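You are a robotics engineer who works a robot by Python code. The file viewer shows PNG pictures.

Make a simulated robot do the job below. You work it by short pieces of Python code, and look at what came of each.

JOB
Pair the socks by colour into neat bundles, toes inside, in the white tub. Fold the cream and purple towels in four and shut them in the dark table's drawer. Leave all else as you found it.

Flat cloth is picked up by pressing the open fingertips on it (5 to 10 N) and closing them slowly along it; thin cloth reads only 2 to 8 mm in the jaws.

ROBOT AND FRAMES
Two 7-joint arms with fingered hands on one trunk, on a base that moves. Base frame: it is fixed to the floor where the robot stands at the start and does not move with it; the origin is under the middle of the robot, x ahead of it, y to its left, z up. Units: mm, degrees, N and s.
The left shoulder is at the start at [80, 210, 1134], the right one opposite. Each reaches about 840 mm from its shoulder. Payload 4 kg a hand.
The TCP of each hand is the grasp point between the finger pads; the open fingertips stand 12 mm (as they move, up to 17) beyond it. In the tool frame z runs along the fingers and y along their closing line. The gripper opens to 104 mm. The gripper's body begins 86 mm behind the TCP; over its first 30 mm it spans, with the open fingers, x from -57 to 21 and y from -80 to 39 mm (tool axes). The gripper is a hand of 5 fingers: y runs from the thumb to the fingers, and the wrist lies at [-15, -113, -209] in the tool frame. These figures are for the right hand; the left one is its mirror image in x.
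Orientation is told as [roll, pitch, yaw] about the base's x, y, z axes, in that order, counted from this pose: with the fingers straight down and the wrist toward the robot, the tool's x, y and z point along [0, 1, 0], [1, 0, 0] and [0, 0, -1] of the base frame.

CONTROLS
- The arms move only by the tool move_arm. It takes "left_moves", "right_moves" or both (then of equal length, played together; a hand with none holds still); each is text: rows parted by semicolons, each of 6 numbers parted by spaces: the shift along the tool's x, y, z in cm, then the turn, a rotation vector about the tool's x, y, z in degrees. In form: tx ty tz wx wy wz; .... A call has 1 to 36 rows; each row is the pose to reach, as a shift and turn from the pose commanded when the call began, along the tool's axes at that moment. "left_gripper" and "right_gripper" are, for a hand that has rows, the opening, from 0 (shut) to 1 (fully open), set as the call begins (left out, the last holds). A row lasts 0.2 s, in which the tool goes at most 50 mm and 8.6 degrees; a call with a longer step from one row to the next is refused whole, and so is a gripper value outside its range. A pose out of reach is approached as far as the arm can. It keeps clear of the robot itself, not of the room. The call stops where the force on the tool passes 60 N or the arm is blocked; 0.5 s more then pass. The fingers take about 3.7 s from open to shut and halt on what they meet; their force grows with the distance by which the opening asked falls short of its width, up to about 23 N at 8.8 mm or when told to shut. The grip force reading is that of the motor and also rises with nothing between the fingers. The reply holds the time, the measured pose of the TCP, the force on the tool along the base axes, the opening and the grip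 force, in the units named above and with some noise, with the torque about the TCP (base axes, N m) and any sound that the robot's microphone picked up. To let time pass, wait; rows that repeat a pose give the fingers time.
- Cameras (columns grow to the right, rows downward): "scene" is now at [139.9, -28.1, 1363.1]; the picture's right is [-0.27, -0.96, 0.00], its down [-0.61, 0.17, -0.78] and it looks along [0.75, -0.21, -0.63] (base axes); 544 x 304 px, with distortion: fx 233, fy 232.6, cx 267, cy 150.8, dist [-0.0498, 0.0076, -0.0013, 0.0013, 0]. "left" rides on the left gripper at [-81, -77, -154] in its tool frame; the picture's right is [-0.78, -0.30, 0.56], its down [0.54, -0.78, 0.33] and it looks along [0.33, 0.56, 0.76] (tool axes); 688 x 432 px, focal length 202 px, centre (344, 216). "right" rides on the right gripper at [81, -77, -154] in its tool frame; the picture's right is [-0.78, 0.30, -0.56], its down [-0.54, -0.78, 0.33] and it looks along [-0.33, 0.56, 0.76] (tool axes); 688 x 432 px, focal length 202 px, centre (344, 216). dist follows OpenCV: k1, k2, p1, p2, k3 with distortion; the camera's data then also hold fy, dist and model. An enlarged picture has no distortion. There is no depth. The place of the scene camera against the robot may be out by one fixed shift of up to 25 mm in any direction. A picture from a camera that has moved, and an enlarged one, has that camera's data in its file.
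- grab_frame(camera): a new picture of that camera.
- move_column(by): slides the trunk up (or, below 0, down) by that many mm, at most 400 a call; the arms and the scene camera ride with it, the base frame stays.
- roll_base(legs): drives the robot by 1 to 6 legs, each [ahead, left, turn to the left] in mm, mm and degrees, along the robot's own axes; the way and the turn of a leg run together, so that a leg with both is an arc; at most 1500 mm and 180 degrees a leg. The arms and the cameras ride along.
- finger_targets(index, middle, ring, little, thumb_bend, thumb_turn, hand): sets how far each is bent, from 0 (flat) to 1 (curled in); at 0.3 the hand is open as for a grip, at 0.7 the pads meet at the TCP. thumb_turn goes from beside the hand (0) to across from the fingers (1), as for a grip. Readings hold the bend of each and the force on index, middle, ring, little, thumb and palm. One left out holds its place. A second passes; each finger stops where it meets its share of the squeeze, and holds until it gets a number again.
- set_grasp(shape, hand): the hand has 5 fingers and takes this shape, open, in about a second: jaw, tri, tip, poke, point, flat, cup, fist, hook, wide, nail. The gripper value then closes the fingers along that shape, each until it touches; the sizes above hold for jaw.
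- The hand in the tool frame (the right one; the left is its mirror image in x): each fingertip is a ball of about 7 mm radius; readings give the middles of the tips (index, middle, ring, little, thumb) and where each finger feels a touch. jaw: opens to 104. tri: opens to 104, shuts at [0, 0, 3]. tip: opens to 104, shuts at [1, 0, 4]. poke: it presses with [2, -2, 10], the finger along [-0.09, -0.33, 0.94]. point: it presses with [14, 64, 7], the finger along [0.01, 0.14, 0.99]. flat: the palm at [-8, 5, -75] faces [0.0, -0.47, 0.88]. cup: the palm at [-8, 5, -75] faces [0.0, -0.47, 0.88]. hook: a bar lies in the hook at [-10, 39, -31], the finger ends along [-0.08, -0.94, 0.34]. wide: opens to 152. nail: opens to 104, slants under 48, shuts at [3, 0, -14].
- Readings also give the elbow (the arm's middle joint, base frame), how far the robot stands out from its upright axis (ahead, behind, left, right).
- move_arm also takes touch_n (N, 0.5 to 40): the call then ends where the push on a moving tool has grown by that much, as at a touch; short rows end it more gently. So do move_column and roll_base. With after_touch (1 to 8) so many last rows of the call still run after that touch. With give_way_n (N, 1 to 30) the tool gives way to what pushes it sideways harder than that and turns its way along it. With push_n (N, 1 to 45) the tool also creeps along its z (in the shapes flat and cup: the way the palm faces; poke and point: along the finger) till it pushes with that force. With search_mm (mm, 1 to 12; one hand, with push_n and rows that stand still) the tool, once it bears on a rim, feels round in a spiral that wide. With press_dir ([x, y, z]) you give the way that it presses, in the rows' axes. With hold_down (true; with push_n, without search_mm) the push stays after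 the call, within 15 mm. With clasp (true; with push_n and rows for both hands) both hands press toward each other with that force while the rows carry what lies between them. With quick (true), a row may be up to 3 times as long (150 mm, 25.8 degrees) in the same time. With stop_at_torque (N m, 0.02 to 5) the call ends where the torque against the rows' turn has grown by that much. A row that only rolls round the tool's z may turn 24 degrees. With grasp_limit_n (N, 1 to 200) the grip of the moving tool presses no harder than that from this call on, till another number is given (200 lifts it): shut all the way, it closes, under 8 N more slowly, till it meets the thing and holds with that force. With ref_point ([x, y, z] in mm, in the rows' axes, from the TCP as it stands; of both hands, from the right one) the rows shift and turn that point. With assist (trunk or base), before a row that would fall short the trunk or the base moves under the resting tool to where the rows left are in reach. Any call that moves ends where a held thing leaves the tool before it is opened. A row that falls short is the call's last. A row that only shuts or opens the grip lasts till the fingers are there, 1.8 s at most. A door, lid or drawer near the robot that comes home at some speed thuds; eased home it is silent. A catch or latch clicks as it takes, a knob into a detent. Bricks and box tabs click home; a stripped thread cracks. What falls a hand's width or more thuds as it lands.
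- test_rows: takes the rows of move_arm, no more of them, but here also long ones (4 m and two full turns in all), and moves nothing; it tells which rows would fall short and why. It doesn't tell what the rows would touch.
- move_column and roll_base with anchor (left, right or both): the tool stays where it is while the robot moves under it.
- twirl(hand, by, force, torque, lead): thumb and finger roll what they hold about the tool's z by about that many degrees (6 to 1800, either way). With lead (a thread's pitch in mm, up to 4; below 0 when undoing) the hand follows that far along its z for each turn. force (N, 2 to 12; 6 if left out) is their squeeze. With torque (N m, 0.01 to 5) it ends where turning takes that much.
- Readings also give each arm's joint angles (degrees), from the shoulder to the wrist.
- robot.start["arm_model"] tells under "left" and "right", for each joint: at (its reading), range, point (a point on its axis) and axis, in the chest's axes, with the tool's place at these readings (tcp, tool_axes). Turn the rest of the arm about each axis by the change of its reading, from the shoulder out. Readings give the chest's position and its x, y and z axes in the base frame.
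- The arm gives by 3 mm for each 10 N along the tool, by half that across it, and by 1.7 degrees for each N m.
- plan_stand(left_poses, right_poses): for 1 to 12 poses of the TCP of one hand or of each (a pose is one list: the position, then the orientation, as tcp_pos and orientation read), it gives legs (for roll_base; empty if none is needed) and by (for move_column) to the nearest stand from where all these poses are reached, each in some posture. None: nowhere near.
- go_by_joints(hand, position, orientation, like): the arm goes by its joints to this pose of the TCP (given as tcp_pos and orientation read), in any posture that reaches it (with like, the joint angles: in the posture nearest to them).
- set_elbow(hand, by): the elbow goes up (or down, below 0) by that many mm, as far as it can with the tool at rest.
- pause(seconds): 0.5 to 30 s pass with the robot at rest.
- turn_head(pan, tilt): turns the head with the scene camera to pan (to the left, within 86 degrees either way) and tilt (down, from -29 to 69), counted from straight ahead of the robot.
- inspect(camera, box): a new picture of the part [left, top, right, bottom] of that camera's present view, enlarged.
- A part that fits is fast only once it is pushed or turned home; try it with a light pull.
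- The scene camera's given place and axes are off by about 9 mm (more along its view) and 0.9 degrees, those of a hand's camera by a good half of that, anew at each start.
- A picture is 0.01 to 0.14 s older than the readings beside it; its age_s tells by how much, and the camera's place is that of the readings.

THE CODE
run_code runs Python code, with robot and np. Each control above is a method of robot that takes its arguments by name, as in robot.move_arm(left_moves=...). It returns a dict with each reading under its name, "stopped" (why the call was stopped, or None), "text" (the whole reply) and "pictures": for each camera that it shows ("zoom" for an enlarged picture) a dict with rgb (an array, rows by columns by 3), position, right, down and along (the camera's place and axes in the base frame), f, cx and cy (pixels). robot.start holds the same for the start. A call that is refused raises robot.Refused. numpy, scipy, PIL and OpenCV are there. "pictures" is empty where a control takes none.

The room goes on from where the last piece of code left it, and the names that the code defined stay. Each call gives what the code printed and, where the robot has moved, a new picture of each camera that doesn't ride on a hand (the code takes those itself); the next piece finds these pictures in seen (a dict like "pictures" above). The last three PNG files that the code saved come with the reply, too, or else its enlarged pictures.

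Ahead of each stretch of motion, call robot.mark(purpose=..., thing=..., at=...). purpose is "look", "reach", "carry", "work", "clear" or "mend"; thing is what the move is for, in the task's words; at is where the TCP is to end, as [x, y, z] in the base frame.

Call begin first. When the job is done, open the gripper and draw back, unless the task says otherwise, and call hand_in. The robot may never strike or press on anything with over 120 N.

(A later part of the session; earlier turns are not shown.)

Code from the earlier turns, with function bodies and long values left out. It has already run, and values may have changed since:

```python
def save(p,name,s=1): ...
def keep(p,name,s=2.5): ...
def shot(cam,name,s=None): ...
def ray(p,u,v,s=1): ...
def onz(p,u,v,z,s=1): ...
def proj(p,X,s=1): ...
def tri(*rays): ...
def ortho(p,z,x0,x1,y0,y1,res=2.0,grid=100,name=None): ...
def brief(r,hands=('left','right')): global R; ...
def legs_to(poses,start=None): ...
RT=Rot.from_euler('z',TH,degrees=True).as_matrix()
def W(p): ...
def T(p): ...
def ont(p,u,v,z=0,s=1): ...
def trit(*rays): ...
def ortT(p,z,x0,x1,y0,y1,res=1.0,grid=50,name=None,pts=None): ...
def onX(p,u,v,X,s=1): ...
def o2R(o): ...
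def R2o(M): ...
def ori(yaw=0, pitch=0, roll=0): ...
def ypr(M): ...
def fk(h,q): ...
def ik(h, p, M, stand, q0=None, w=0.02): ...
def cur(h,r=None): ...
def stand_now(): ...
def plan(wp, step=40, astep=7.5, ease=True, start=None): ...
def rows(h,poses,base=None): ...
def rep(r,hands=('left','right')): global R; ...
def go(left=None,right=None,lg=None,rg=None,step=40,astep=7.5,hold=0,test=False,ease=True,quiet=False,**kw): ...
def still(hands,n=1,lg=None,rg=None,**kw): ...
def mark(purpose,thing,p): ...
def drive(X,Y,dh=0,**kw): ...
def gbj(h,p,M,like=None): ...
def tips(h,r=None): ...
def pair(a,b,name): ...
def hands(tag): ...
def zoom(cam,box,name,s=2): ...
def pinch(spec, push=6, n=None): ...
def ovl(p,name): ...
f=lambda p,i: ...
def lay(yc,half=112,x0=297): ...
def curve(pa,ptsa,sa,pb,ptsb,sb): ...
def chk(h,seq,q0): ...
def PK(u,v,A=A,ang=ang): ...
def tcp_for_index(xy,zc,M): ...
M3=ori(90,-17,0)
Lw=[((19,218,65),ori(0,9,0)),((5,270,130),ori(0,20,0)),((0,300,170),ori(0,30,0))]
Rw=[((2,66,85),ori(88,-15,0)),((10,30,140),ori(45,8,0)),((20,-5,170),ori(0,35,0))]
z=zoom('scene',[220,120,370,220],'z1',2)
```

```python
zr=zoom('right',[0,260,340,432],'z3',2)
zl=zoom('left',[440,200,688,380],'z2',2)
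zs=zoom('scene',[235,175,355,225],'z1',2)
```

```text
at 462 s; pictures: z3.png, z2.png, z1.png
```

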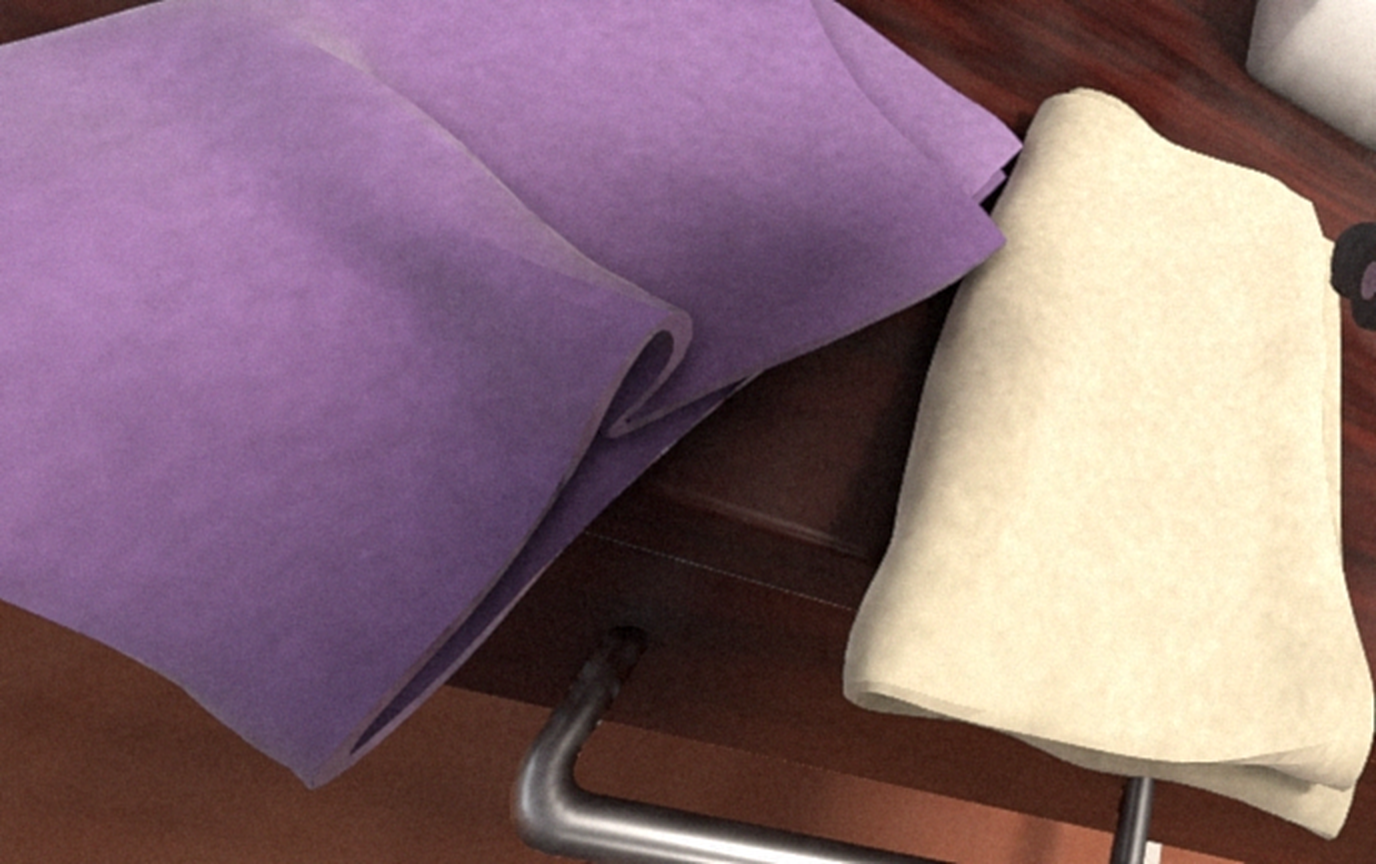

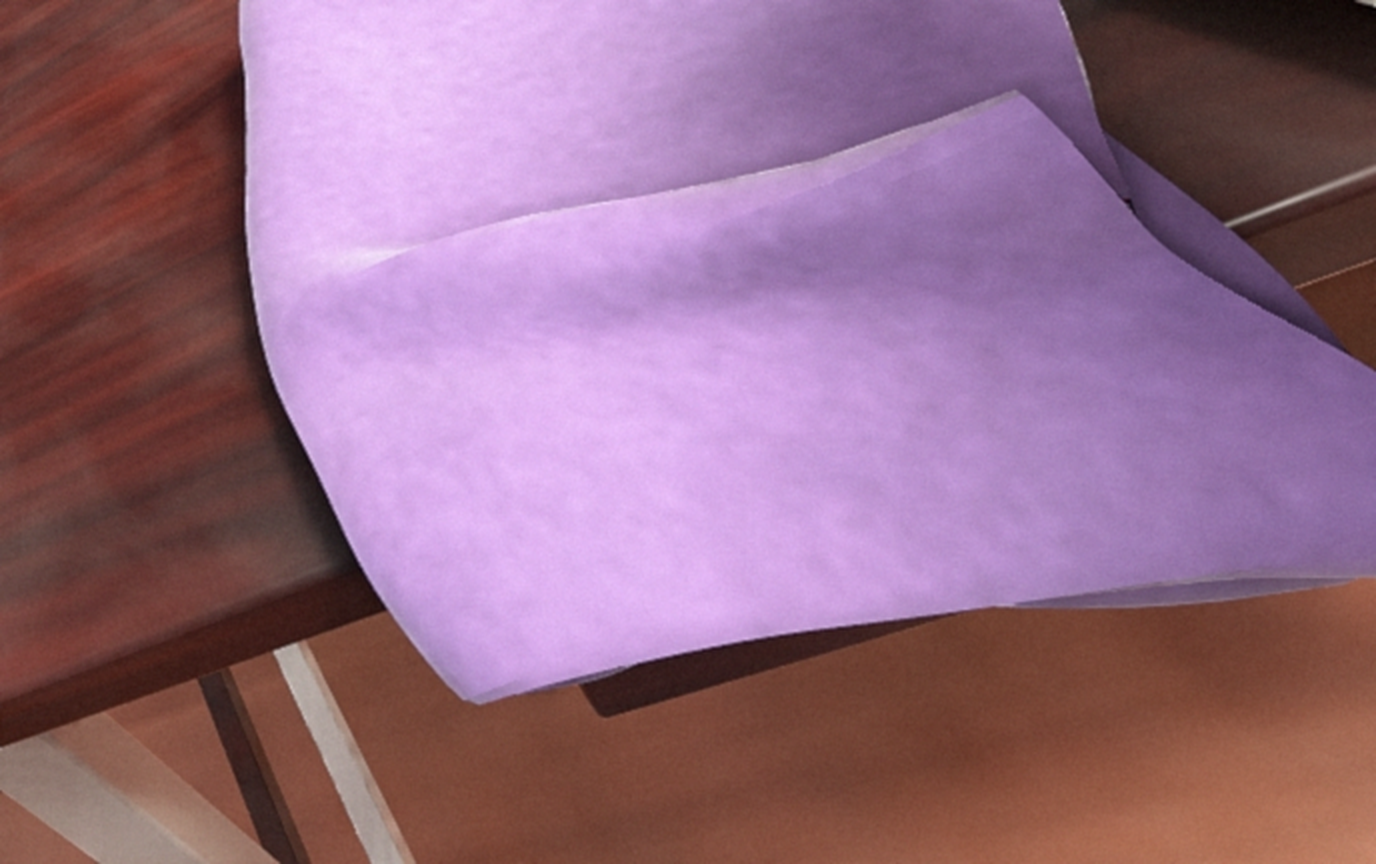

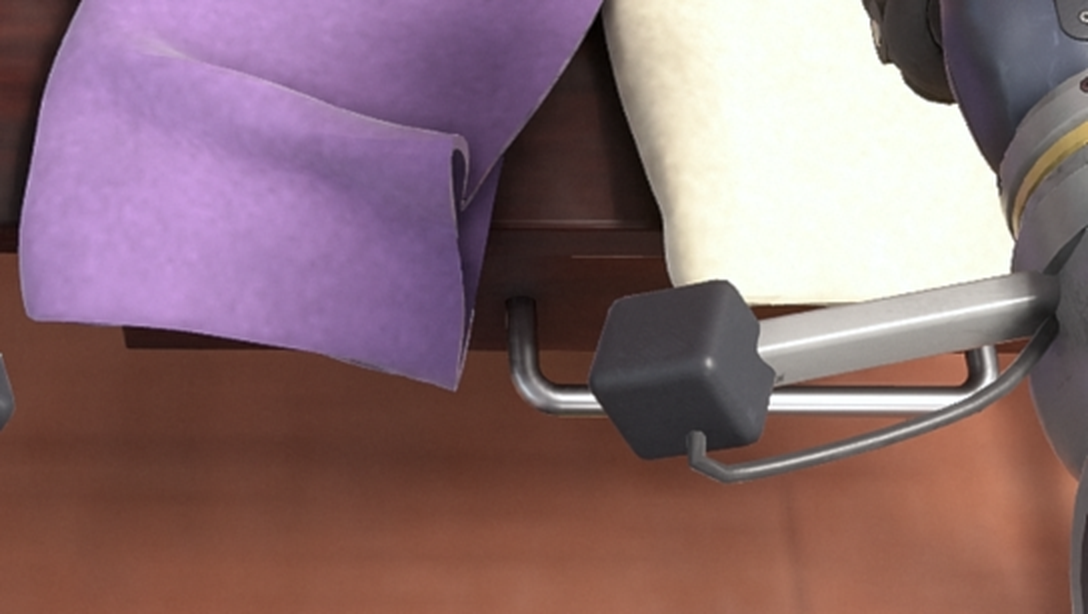

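```python
print('purple corner',trit(ray(zr,313,788,2),ray(zs,456,390,2)))
print('purple fold corner',trit(ray(zl,478,702,2),ray(zs,30,318,2)))
print('handle root',trit(ray(zr,625,640,2),ray(zs,520,303,2)))
print('handle elbow',trit(ray(zr,548,812,2),ray(zs,533,392,2)))
print('drawer BL',trit(ray(zl,604,717,2),ray(zs,127,348,2)))
print('table under edge', [np.round(onX(zr,u,v,0,2)) for u,v in ((600,538),(840,607))] if False else '')
for st in [(-620,160,280,0),(-640,170,300,0),(-600,170,260,0)]:
    print('stand',st)
    chk('right',[((-100,-5,-50),ori(0,65,0)),((-19,-5,-81),ori(0,65,0)),((-170,-5,-81),ori(0,65,0)),((-330,-5,-81),ori(0,65,0))],R['right_joint angles'])
```

```text
purple corner (array([-39.6, 103.2, -34.5]), [3.7, 3.7])
purple fold corner (array([-49.7, 231.8,  46.9]), [2.3, 2.3])
handle root (array([  52.3,   66.2, -176.6]), [2.7, 2.7])
handle elbow (array([  -1.5,   63.1, -139.7]), [7.0, 7.0])
drawer BL (array([ -6.7, 215. , -81.3]), [2.7, 2.7])
table under edge 
stand (-620, 160, 280, 0)
right [-100   -5  -50] [ 0. 65.  0.] [ 26. -16. -24.  89.  -7.  27.   0.] 0.0 elb [-632.  -17.   -4.] wr [-338.  -20.  -64.]
right [-19  -5 -81] [ 0. 65.  0.] [ 18.   3. -26.  69.  16.  31. -14.] 0.0 elb [-545.  -59.  -21.] wr [-257.  -20.  -95.]
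right [-170   -5  -81] [ 0. 65.  0.] [  6. -25.  -9.  89.   3.  38.  -7.] 0.0 elb [-686.  -40.   17.] wr [-408.  -20.  -95.]
right [-330   -5  -81] [ 0. 65.  0.] [  2. -52.  -6.  95.   1.  59.  -6.] 0.0 elb [-787.  -47.  109.] wr [-568.  -20.  -95.]
stand (-640, 170, 300, 0)
right [-100   -5  -50] [ 0. 65.  0.] [ 27. -11. -26.  82.  -6.  30.   1.] 0.0 elb [-629.  -15.    8.] wr [-338.  -20.  -64.]
right [-19  -5 -81] [ 0. 65.  0.] [ 15.   8. -24.  61.  15.  35. -11.] 0.0 elb [-540.  -55.   -1.] wr [-257.  -20.  -95.]
right [-170   -5  -81] [ 0. 65.  0.] [  6. -21.  -8.  83.   1.  40.  -4.] 0.0 elb [-683.  -31.   25.] wr [-408.  -20.  -95.]
right [-330   -5  -81] [ 0. 65.  0.] [  3. -46.  -4.  90.  -1.  58.  -3.] 0.0 elb [-790.  -32.  107.] wr [-568.  -20.  -95.]
stand (-600, 170, 260, 0)
right [-100   -5  -50] [ 0. 65.  0.] [ 20. -20. -17.  96. -11.  25.   5.] 0.0 elb [-634.   -7.  -16.] wr [-338.  -20.  -64.]
right [-19  -5 -81] [ 0. 65.  0.] [ 19.  -2. -22.  78.   7.  27.  -8.] 0.0 elb [-552.  -39.  -40.] wr [-257.  -20.  -95.]
right [-170   -5  -81] [ 0. 65.  0.] [  7. -31.  -7.  96.  -2.  37.  -2.] 0.0 elb [-689.  -24.   12.] wr [-408.  -20.  -95.]
right [-330   -5  -81] [ 0. 65.  0.] [  4. -57.  -4.  99.  -3.  60.  -2.] 0.0 elb [-782.  -27.  115.] wr [-568.  -20.  -95.]
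at 462 s; pictures: none, as the robot has not moved
```

```python
mark('reach','drawer',(-193,0,40))
drive(-620,158)
r=robot.move_column(by=-130); rep(r)
p=shot('scene','s_g',2)
pl,pr=hands('d')
zs=zoom('scene',[225,95,365,175],'z1',2)
```

```text
t 464.2 stopped: None stand [-622.9  157.9  409.6    0. ]
  left [-216.8  299.2  167.4] ypr [-1.  29.6  0.2] F [ 0.5 -0.7 -0.2] w 49.5 gf 0.2 ff [0.0, 0.0, 0.1, 0.1, 0.1, 0.0] 
      q [-36.3, -20.3, 11.3, 138.0, -25.2, -57.6, 28.1] elb [-644.  437.  135.]
  right [-200.5   -5.   169.2] ypr [-0.2 35.1 -0.3] F [ 1.3 -1.  -0.6] w 42.1 gf 0.1 ff [0.0, 0.1, 0.0, 0.0, 0.0, 0.1] 
      q [24.8, -27.5, -29.0, 135.6, -9.0, -38.6, -5.1] elb [-687.    4.  152.]
t 466.4 stopped: None stand [-622.   157.9  279.8    0. ]
  left [-215.6  299.    37.8] ypr [-1.  29.6  0.2] F [-0.4 -0.7 -1.3] w 49.5 gf 0.1 ff [0.0, 0.0, 0.0, 0.0, 0.0, 0.1] 
      q [-36.1, -20.1, 11.2, 138.0, -25.1, -57.6, 27.9] elb [-644.  436.    5.]
  right [-199.9   -5.1   39.5] ypr [-0.2 35.1 -0.3] F [-0.4 -1.2 -1.3] w 42.1 gf 0.1 ff [0.1, 0.0, 0.0, 0.0, 0.0, 0.1] 
      q [24.7, -27.5, -29.0, 135.7, -9.2, -38.7, -4.9] elb [-687.    4.   22.]
at 466 s; pictures: scene, s_g.png, hd.png, z1.png
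```

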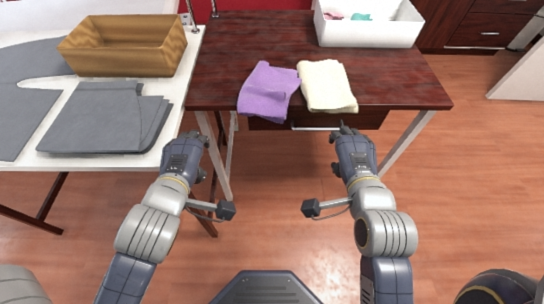

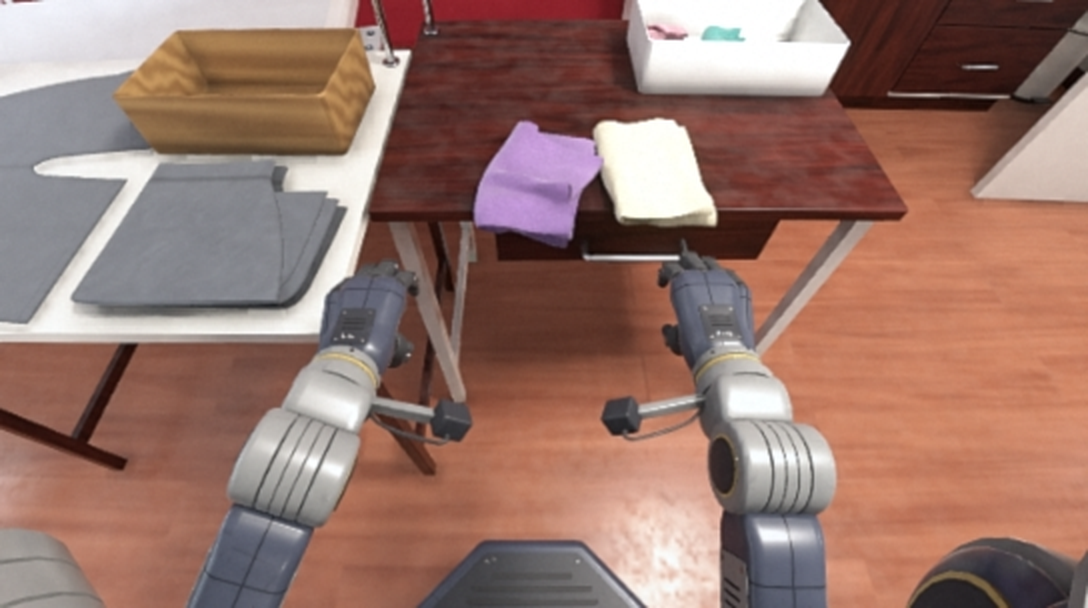

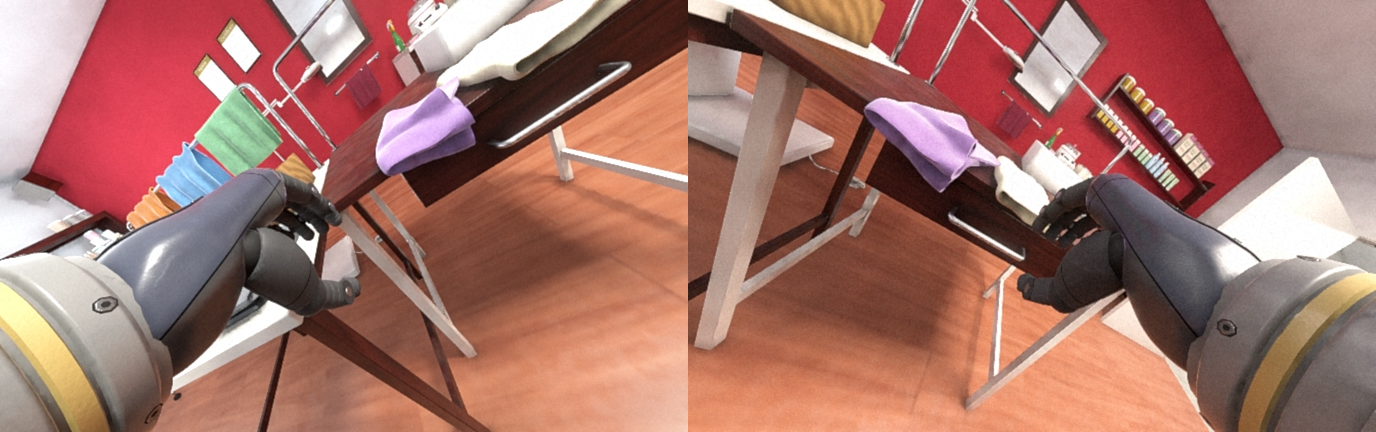

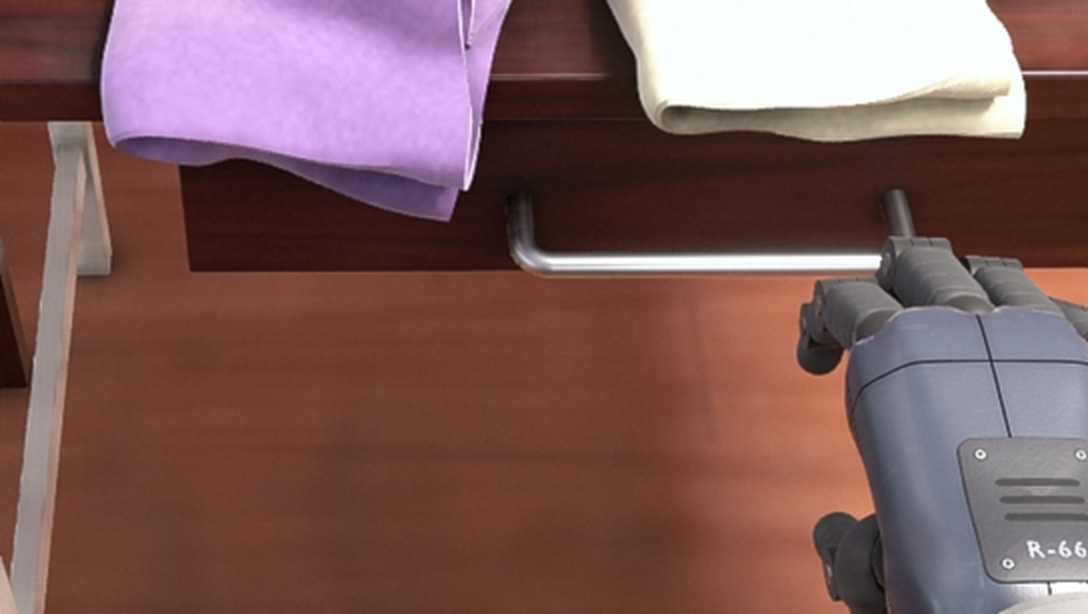

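```python
zl=zoom('left',[365,20,655,215],'z2',2)
zr=zoom('right',[165,85,395,285],'z3',2)
```

```text
at 466 s; pictures: z2.png, z3.png
```

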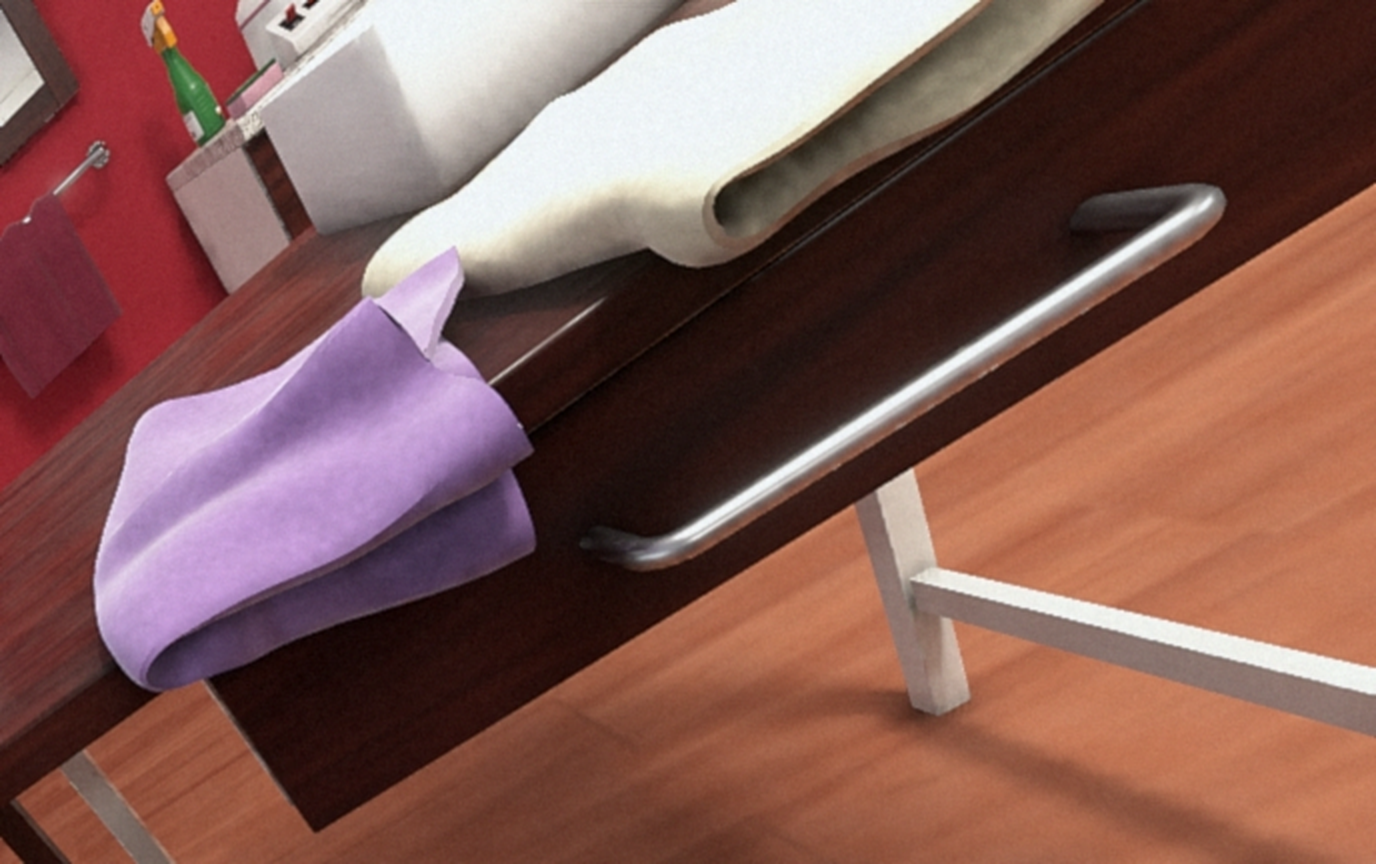

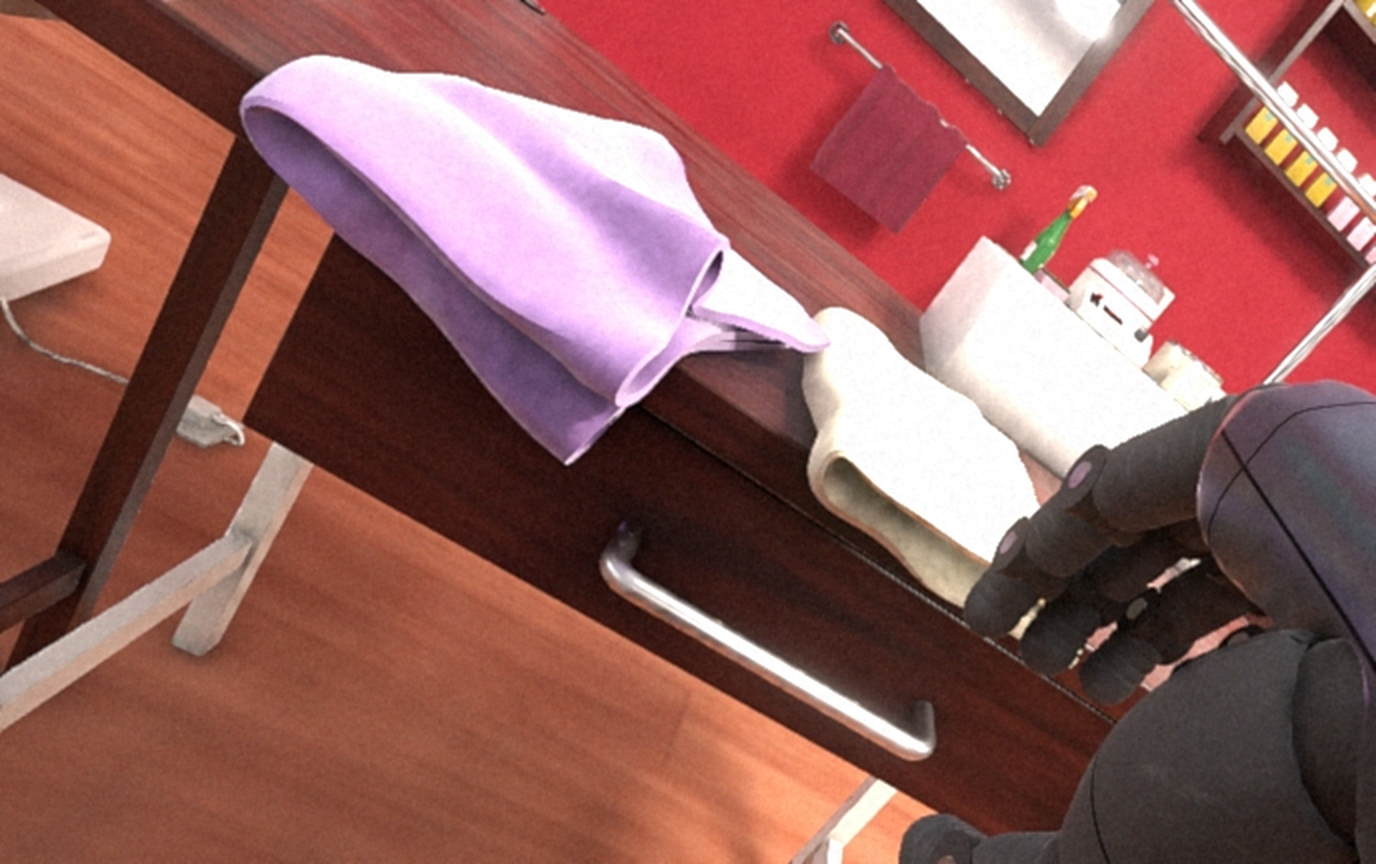

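```python
def t3(nm,l=None,r=None,s=None):
    rs=[]
    if l: rs.append(ray(zl,*l,2))
    if r: rs.append(ray(zr,*r,2))
    if s: rs.append(ray(zs,*s,2))
    X,e=trit(*rs); print(nm,X.round(1),e)
    return X
t3('handle L elbow',(652,556),(618,572),(531,258))
t3('handle L elbow LR',(652,556),(618,572))
t3('handle R elbow LR',(1205,203),(918,745))
t3('handle L root',(596,540),(630,533),(520,200))
t3('handle R root',(1083,215),(924,711),(892,197))
t3('purple bottom corner',(534,550),(568,464),(450,220))
t3('purple top corner',(533,452),(620,405),(466,190))
t3('purple fold corner',(148,680),(245,108),(112,143))
t3('drawer BL',(317,832),(243,420),(190,270))
t3('cream fold corner',(712,215),(820,470),(655,115))
print('gap line',np.round(onX(zl,700,310,2,2)),np.round(onX(zr,800,515,2,2)),np.round(onX(zs,560,120,2,2)))
print('top edge',np.round(onX(zl,550,343,2,2)),np.round(onX(zs,560,76,2,2)))
```

```text
handle L elbow [-23.9  68.3 -75.2] [2.0, 5.0, 5.6]
handle L elbow LR [-13.7  63.  -81.1] [1.4, 1.4]
handle R elbow LR [-36.2 -82.8 -66.9] [0.8, 0.8]
handle L root [  4.3  71.5 -72.4] [2.2, 4.1, 5.5]
handle R root [ -3.  -82.4 -66.6] [1.1, 6.7, 7.0]
purple bottom corner [-33.4 104.3 -41.2] [2.1, 4.1, 5.3]
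purple top corner [-53.5 100.4  -1.9] [2.1, 5.1, 6.3]
purple fold corner [-32.3 233.6   2.9] [2.7, 3.2, 4.5]
drawer BL [  13.4  215.  -125.9] [2.2, 2.1, 3.9]
cream fold corner [-39.   31.8  18.4] [4.1, 6.6, 7.1]
gap line [  2.  17. -17.] [  2.  15. -22.] [  2.  66. -23.]
top edge [ 2. 60.  6.] [ 2. 68.  1.]
at 466 s; pictures: none, as the robot has not moved
```

```python
mark('reach','purple towel',(-75,168,2))
ML=ori(-8,62,0); MR=ori(0,66,0)
Lw=[((-150,215,22),ori(-5,48,0)),((-75,171,2),ML)]
Rw=[((-150,-2,-25),ori(0,54,0)),((-80,0,-62),MR)]
pl_=go(Lw,Rw,test=True,step=30)
go(Lw,Rw,lg=0.64,rg=0.36,step=30)
pl,pr=hands('e')
zs=zoom('scene',[225,80,365,160],'z1',2)
print(tips('left').round(),tips('right').round())
```

```text
9 rows: every row is in reach
left fingertips at the last pose, as now bent (base frame): [[1162.0, -201.0, 828.0], [1161.0, -218.0, 829.0], [1163.0, -235.0, 831.0], [1172.0, -250.0, 838.0], [1193.0, -209.0, 770.0]]
right fingertips at the last pose, as now bent (base frame): [[1157.0, -44.0, 762.0], [1156.0, -27.0, 762.0], [1157.0, -11.0, 763.0], [1167.0, 6.0, 771.0], [1181.0, -37.0, 710.0]]
t 469.3 stopped: None stand [-621.2  157.4  279.8    0. ]
  left [-77.  171.4   3.1] ypr [-8.1 61.9  0.1] F [ 0.1  0.1 -0.9] w 66.7 gf 0.1 ff [0.0, 0.0, 0.0, 0.0, 0.0, 0.1] 
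      q [-34.7, -1.0, 2.0, 91.4, -109.8, -26.1, 107.8] elb [-564.  381.  -20.]
  right [-81.3  -0.5 -61.5] ypr [ 0.2 65.8 -0.1] F [-0.9 -0.9 -2.5] w 37.1 gf 0.0 ff [0.1, 0.0, 0.1, 0.0, 0.0, 0.1] 
      q [18.9, -10.1, -22.4, 82.7, 4.5, 29.8, -8.4] elb [-612.  -37.  -12.]
  >> left joints allow a turn about the tool's z of: [20.0, -310.0] | right joints allow a turn about the tool's z of: [160.0, -150.0]
[[-56. 163.  37.]
 [-54. 179.  36.]
 [-54. 197.  38.]
 [-62. 212.  47.]
 [-93. 174. -34.]] [[-67.   6. -39.]
 [-68. -11. -41.]
 [-70. -28. -38.]
 [-82. -44. -30.]
 [-90.  -0. -88.]]
at 469 s; pictures: scene, he.png, z1.png
```

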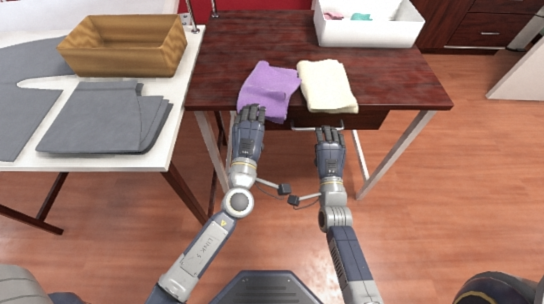

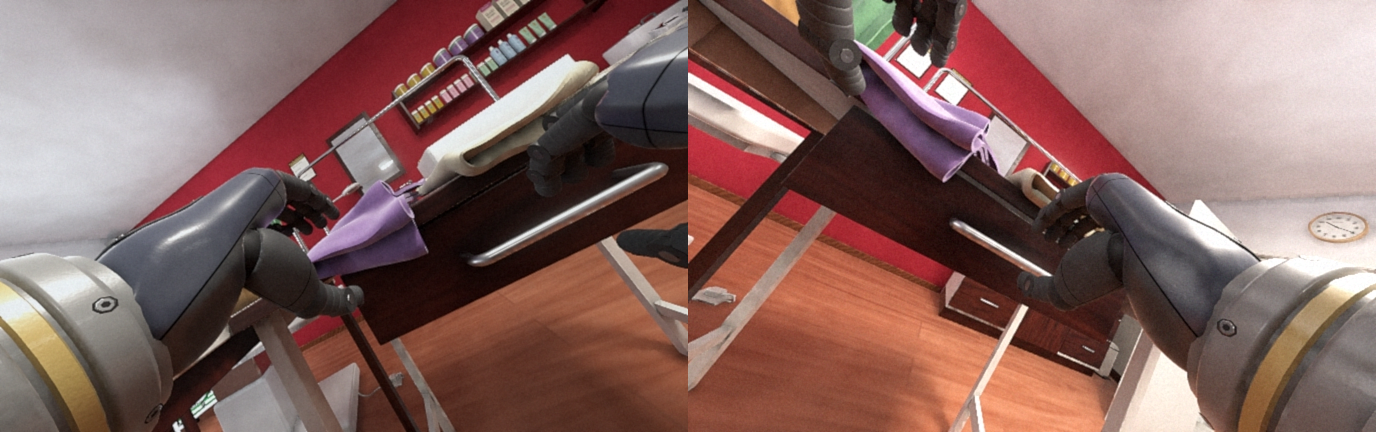

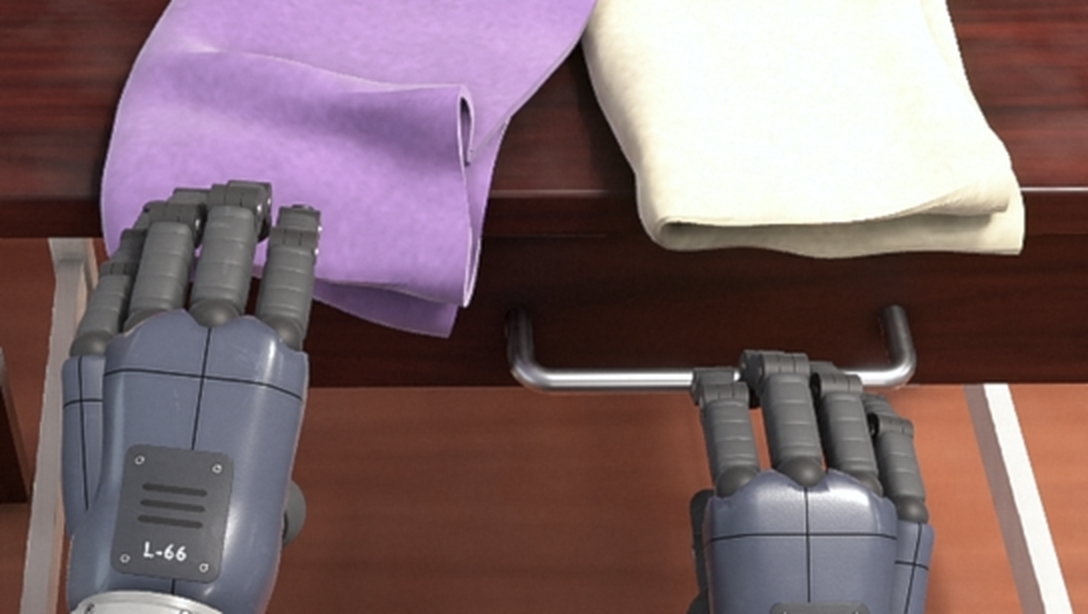

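```python
zl0,zr0=zl,zr
zl=zoom('left',[285,130,688,330],'z2',2)
zr=zoom('right',[130,10,410,310],'z3',2)
```

```text
at 469 s; pictures: z2.png, z3.png
```

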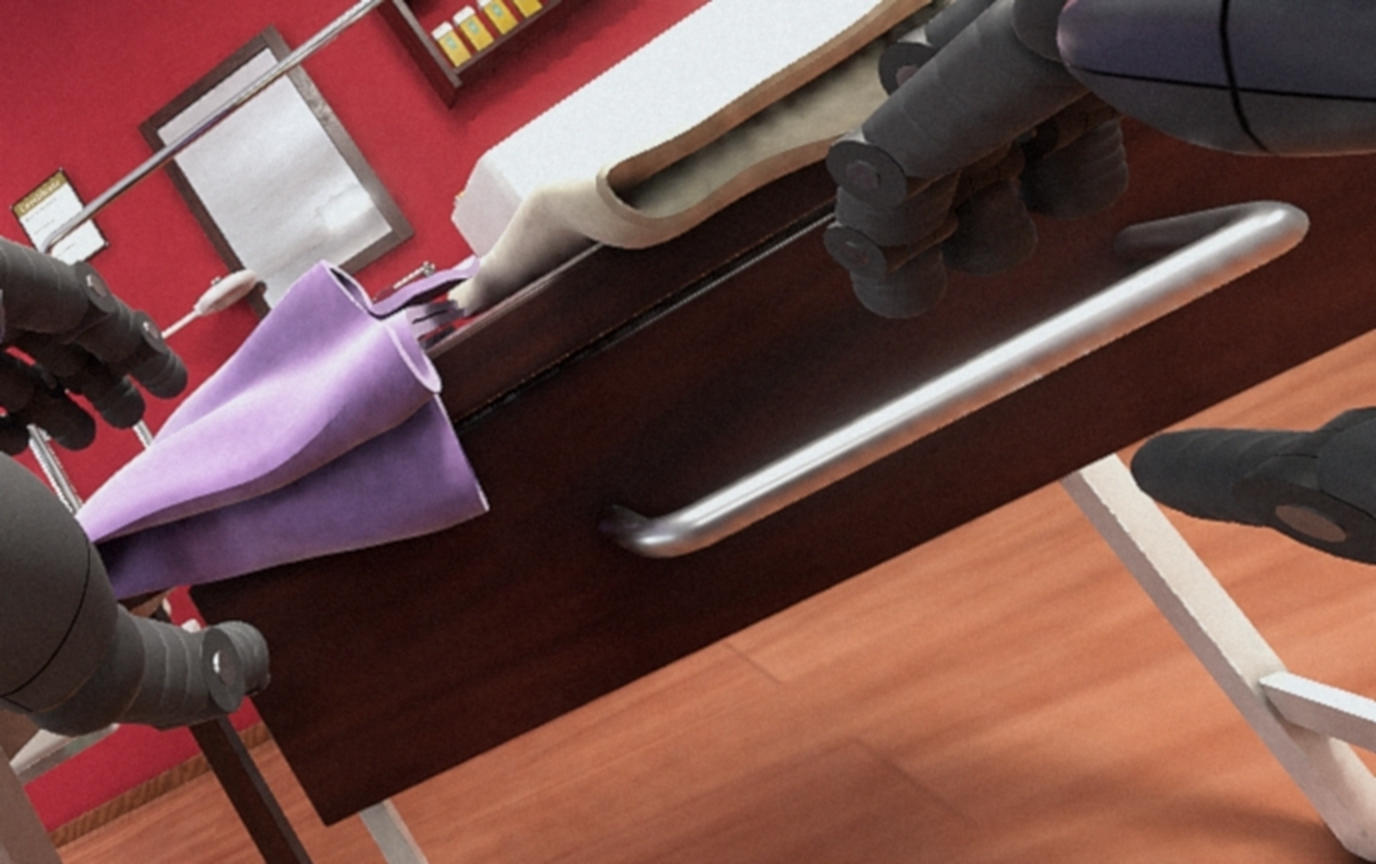

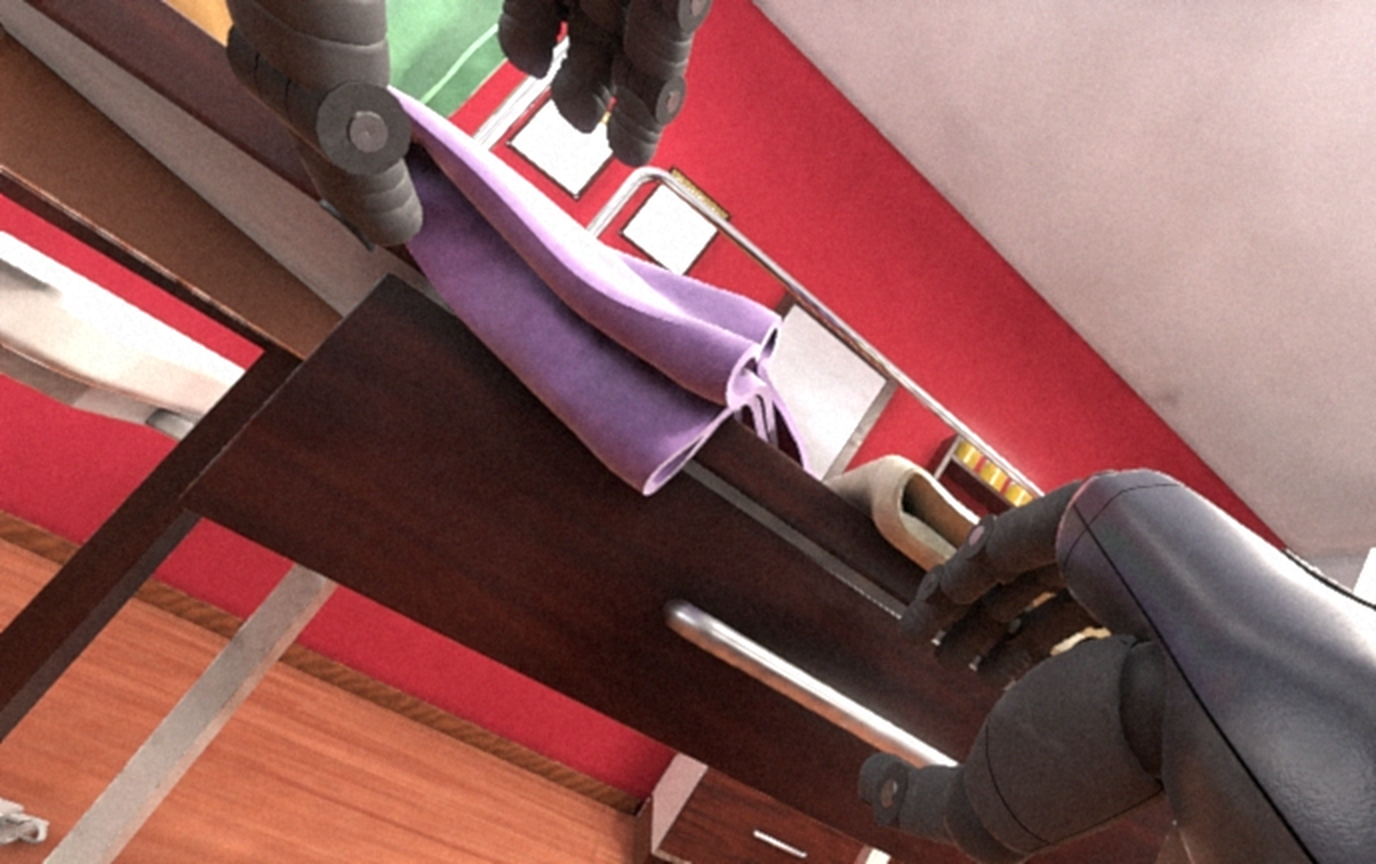

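```python
t3('handle L elbow',(655,538),(686,617))
t3('purple bottom corner',(487,508),(647,494))
t3('purple top corner',(438,388),(732,405))
t3('drawer TL',(190,590),(388,274))
t3('drawer BL',(326,826),(180,500))
t3('L thumb',(238,655),(388,212)); t3('L index',(160,372),(632,142)); t3('R thumb',(1165,468),(885,778)); t3('R index',(897,283),(925,622))
print(tips('left').round()[[4,0]],tips('right').round()[[4,0]])
def onY(p,u,v,Y,s=1):
    o,d=ray(p,u,v,s); o=T(o); d=d@RT; return o+d*(Y-o[1])/d[1]
for X in (-25,-35):
    print(X,'bottom edge',[np.round(onX(zl,u,v,X,2)[1:]).tolist() for u,v in ((400,540),(300,561),(200,583),(125,600))],'top edge',[np.round(onX(zl,u,v,X-12,2)[1:]).tolist() for u,v in ((350,450),(270,492),(180,517),(100,540))])
print('bar',[np.round(onX(zl,u,v,-30,2)).tolist() for u,v in ((800,470),(1000,370),(1200,262))],[np.round(onX(zr,u,v,-30,2)).tolist() for u,v in ((750,655),(900,738))])
print('cream',[np.round(onX(zl,u,v,-30,2)).tolist() for u,v in ((600,185),(660,225),(740,185),(760,110))])
```

```text
handle L elbow [-20.6  67.4 -74.8] [2.1, 2.1]
purple bottom corner [-16.9 103.5 -43.6] [2.4, 2.4]
purple top corner [-33.7  96.3  -1.7] [2.3, 2.3]
drawer TL [ 21.5 221.5 -22.3] [1.9, 1.9]
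drawer BL [  16.3  220.1 -125.1] [2.7, 2.7]
L thumb [-86.3 175.8 -29.4] [3.4, 3.4]
L index [-36.5 168.2  50.8] [2.3, 2.3]
R thumb [-83.2  -5.1 -85.4] [2.3, 2.3]
R index [-67.2   2.1 -34.1] [1.8, 1.8]
[[-93. 174. -34.]
 [-56. 163.  37.]] [[-90.  -0. -88.]
 [-67.   6. -39.]]
-25 bottom edge [[134.0, -38.0], [166.0, -28.0], [201.0, -17.0], [228.0, -9.0]] top edge [[131.0, -5.0], [160.0, -3.0], [191.0, 6.0], [219.0, 13.0]]
-35 bottom edge [[134.0, -36.0], [164.0, -26.0], [197.0, -16.0], [224.0, -8.0]] top edge [[131.0, -4.0], [158.0, -2.0], [187.0, 6.0], [215.0, 13.0]]
bar [[-30.0, 30.0, -74.0], [-30.0, -23.0, -75.0], [-30.0, -72.0, -74.0]] [[-30.0, 39.0, -74.0], [-30.0, -32.0, -73.0]]
cream [[-30.0, 27.0, 23.0], [-30.0, 20.0, 4.0], [-30.0, -2.0, 2.0], [-30.0, -18.0, 17.0]]
at 469 s; pictures: none, as the robot has not moved
```

```python
ML=ori(-8,68,0)
mark('reach','purple towel',(2,167,-1))
Lw=[((-55,172,-2),ML),((2,167,-1),ML)]
pl_=go(Lw,test=True,step=14)
go(Lw,lg=0.77,step=14)
print(tips('left').round())
pl,pr=hands('f')
zr=zoom('right',[150,20,370,220],'z3',2)
```

```text
8 rows: every row is in reach
left fingertips at the last pose, as now bent (base frame): [[1083.0, -203.0, 833.0], [1082.0, -220.0, 833.0], [1084.0, -237.0, 835.0], [1094.0, -252.0, 842.0], [1114.0, -211.0, 759.0]]
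t 471.3 stopped: None stand [-620.8  157.4  279.8    0. ]
  left [  1.8 167.1  -1.1] ypr [-8.  67.8 -0. ] F [-1.7 -0.1 -1.5] w 80.3 gf 0.0 ff [0.1, 0.1, 0.0, 0.0, 0.0, 0.1] 
      q [-28.1, 12.6, 2.5, 71.8, -140.0, -27.0, 138.0] elb [-503.  346.  -17.]
  >> left joints allow a turn about the tool's z of: [10.0, -310.0]
[[ 21. 158.  40.]
 [ 24. 175.  41.]
 [ 24. 192.  43.]
 [ 12. 209.  49.]
 [-13. 169. -46.]]
at 471 s; pictures: scene, hf.png, z3.png
```

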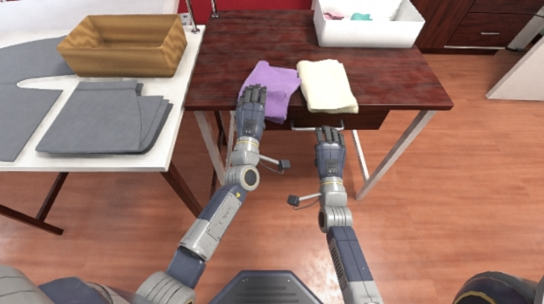

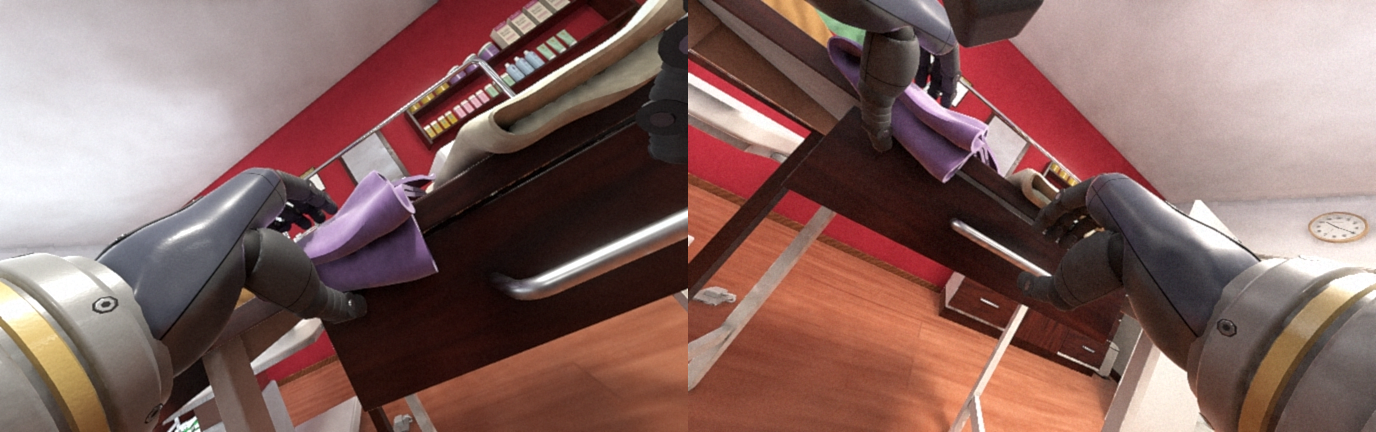

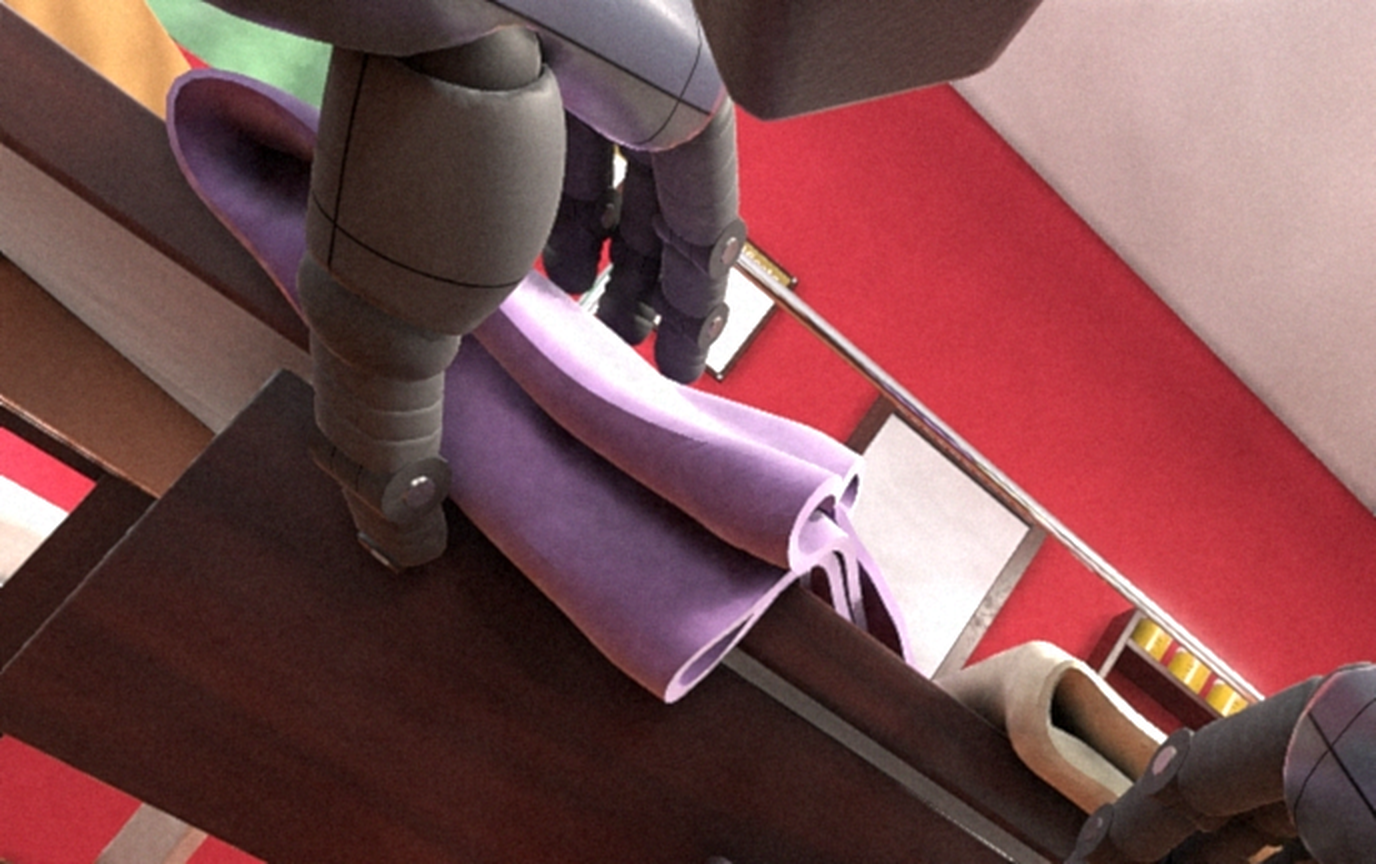

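```python
def scoop(h,ks,xs,ys,zs_,n,**kw):
    p0,M=cur(h); K=np.arange(1,n+1)
    P=np.stack([np.interp(K,[0]+ks,[p0[0]]+xs),np.interp(K,[0]+ks,[p0[1]]+ys),np.interp(K,[0]+ks,[p0[2]]+zs_)],-1)
    r=robot.move_arm(**{h+'_moves':rows(h,[(q,M) for q in P]),h+'_gripper':0},**kw); rep(r,[h]); return r
mark('reach','purple towel',(-13,169,7))
scoop('left',[3,7,10,14],[4.5,-2.7,-8,-13],[167,168,168.5,169],[-0.5,2,6,7],16,grasp_limit_n=200)
print(tips('left').round())
pl,pr=hands('g')
zr=zoom('right',[150,20,370,220],'z3',2)
zs=zoom('scene',[215,50,365,135],'z1',2)
```

```text
t 478.0 stopped: None stand [-621.8  157.3  279.9    0. ]
  left [-12.8 168.3  12.2] ypr [-7.9 68.7  0. ] F [1.1 0.4 5.7] w 0.8 gf 22.8 ff [0.1, 0.1, 0.0, 0.0, 0.1, 0.0] 
      q [-29.4, 10.1, 2.9, 76.4, -137.0, -26.6, 134.5] elb [-515.  351.  -19.]
  >> left joints allow a turn about the tool's z of: [10.0, -310.0]
[[ -5. 161.  18.]
 [ -3. 179.  19.]
 [ -5. 196.  24.]
 [-15. 212.  26.]
 [-16. 167.  -3.]]
at 478 s; pictures: scene, hg.png, z3.png, z1.png
```

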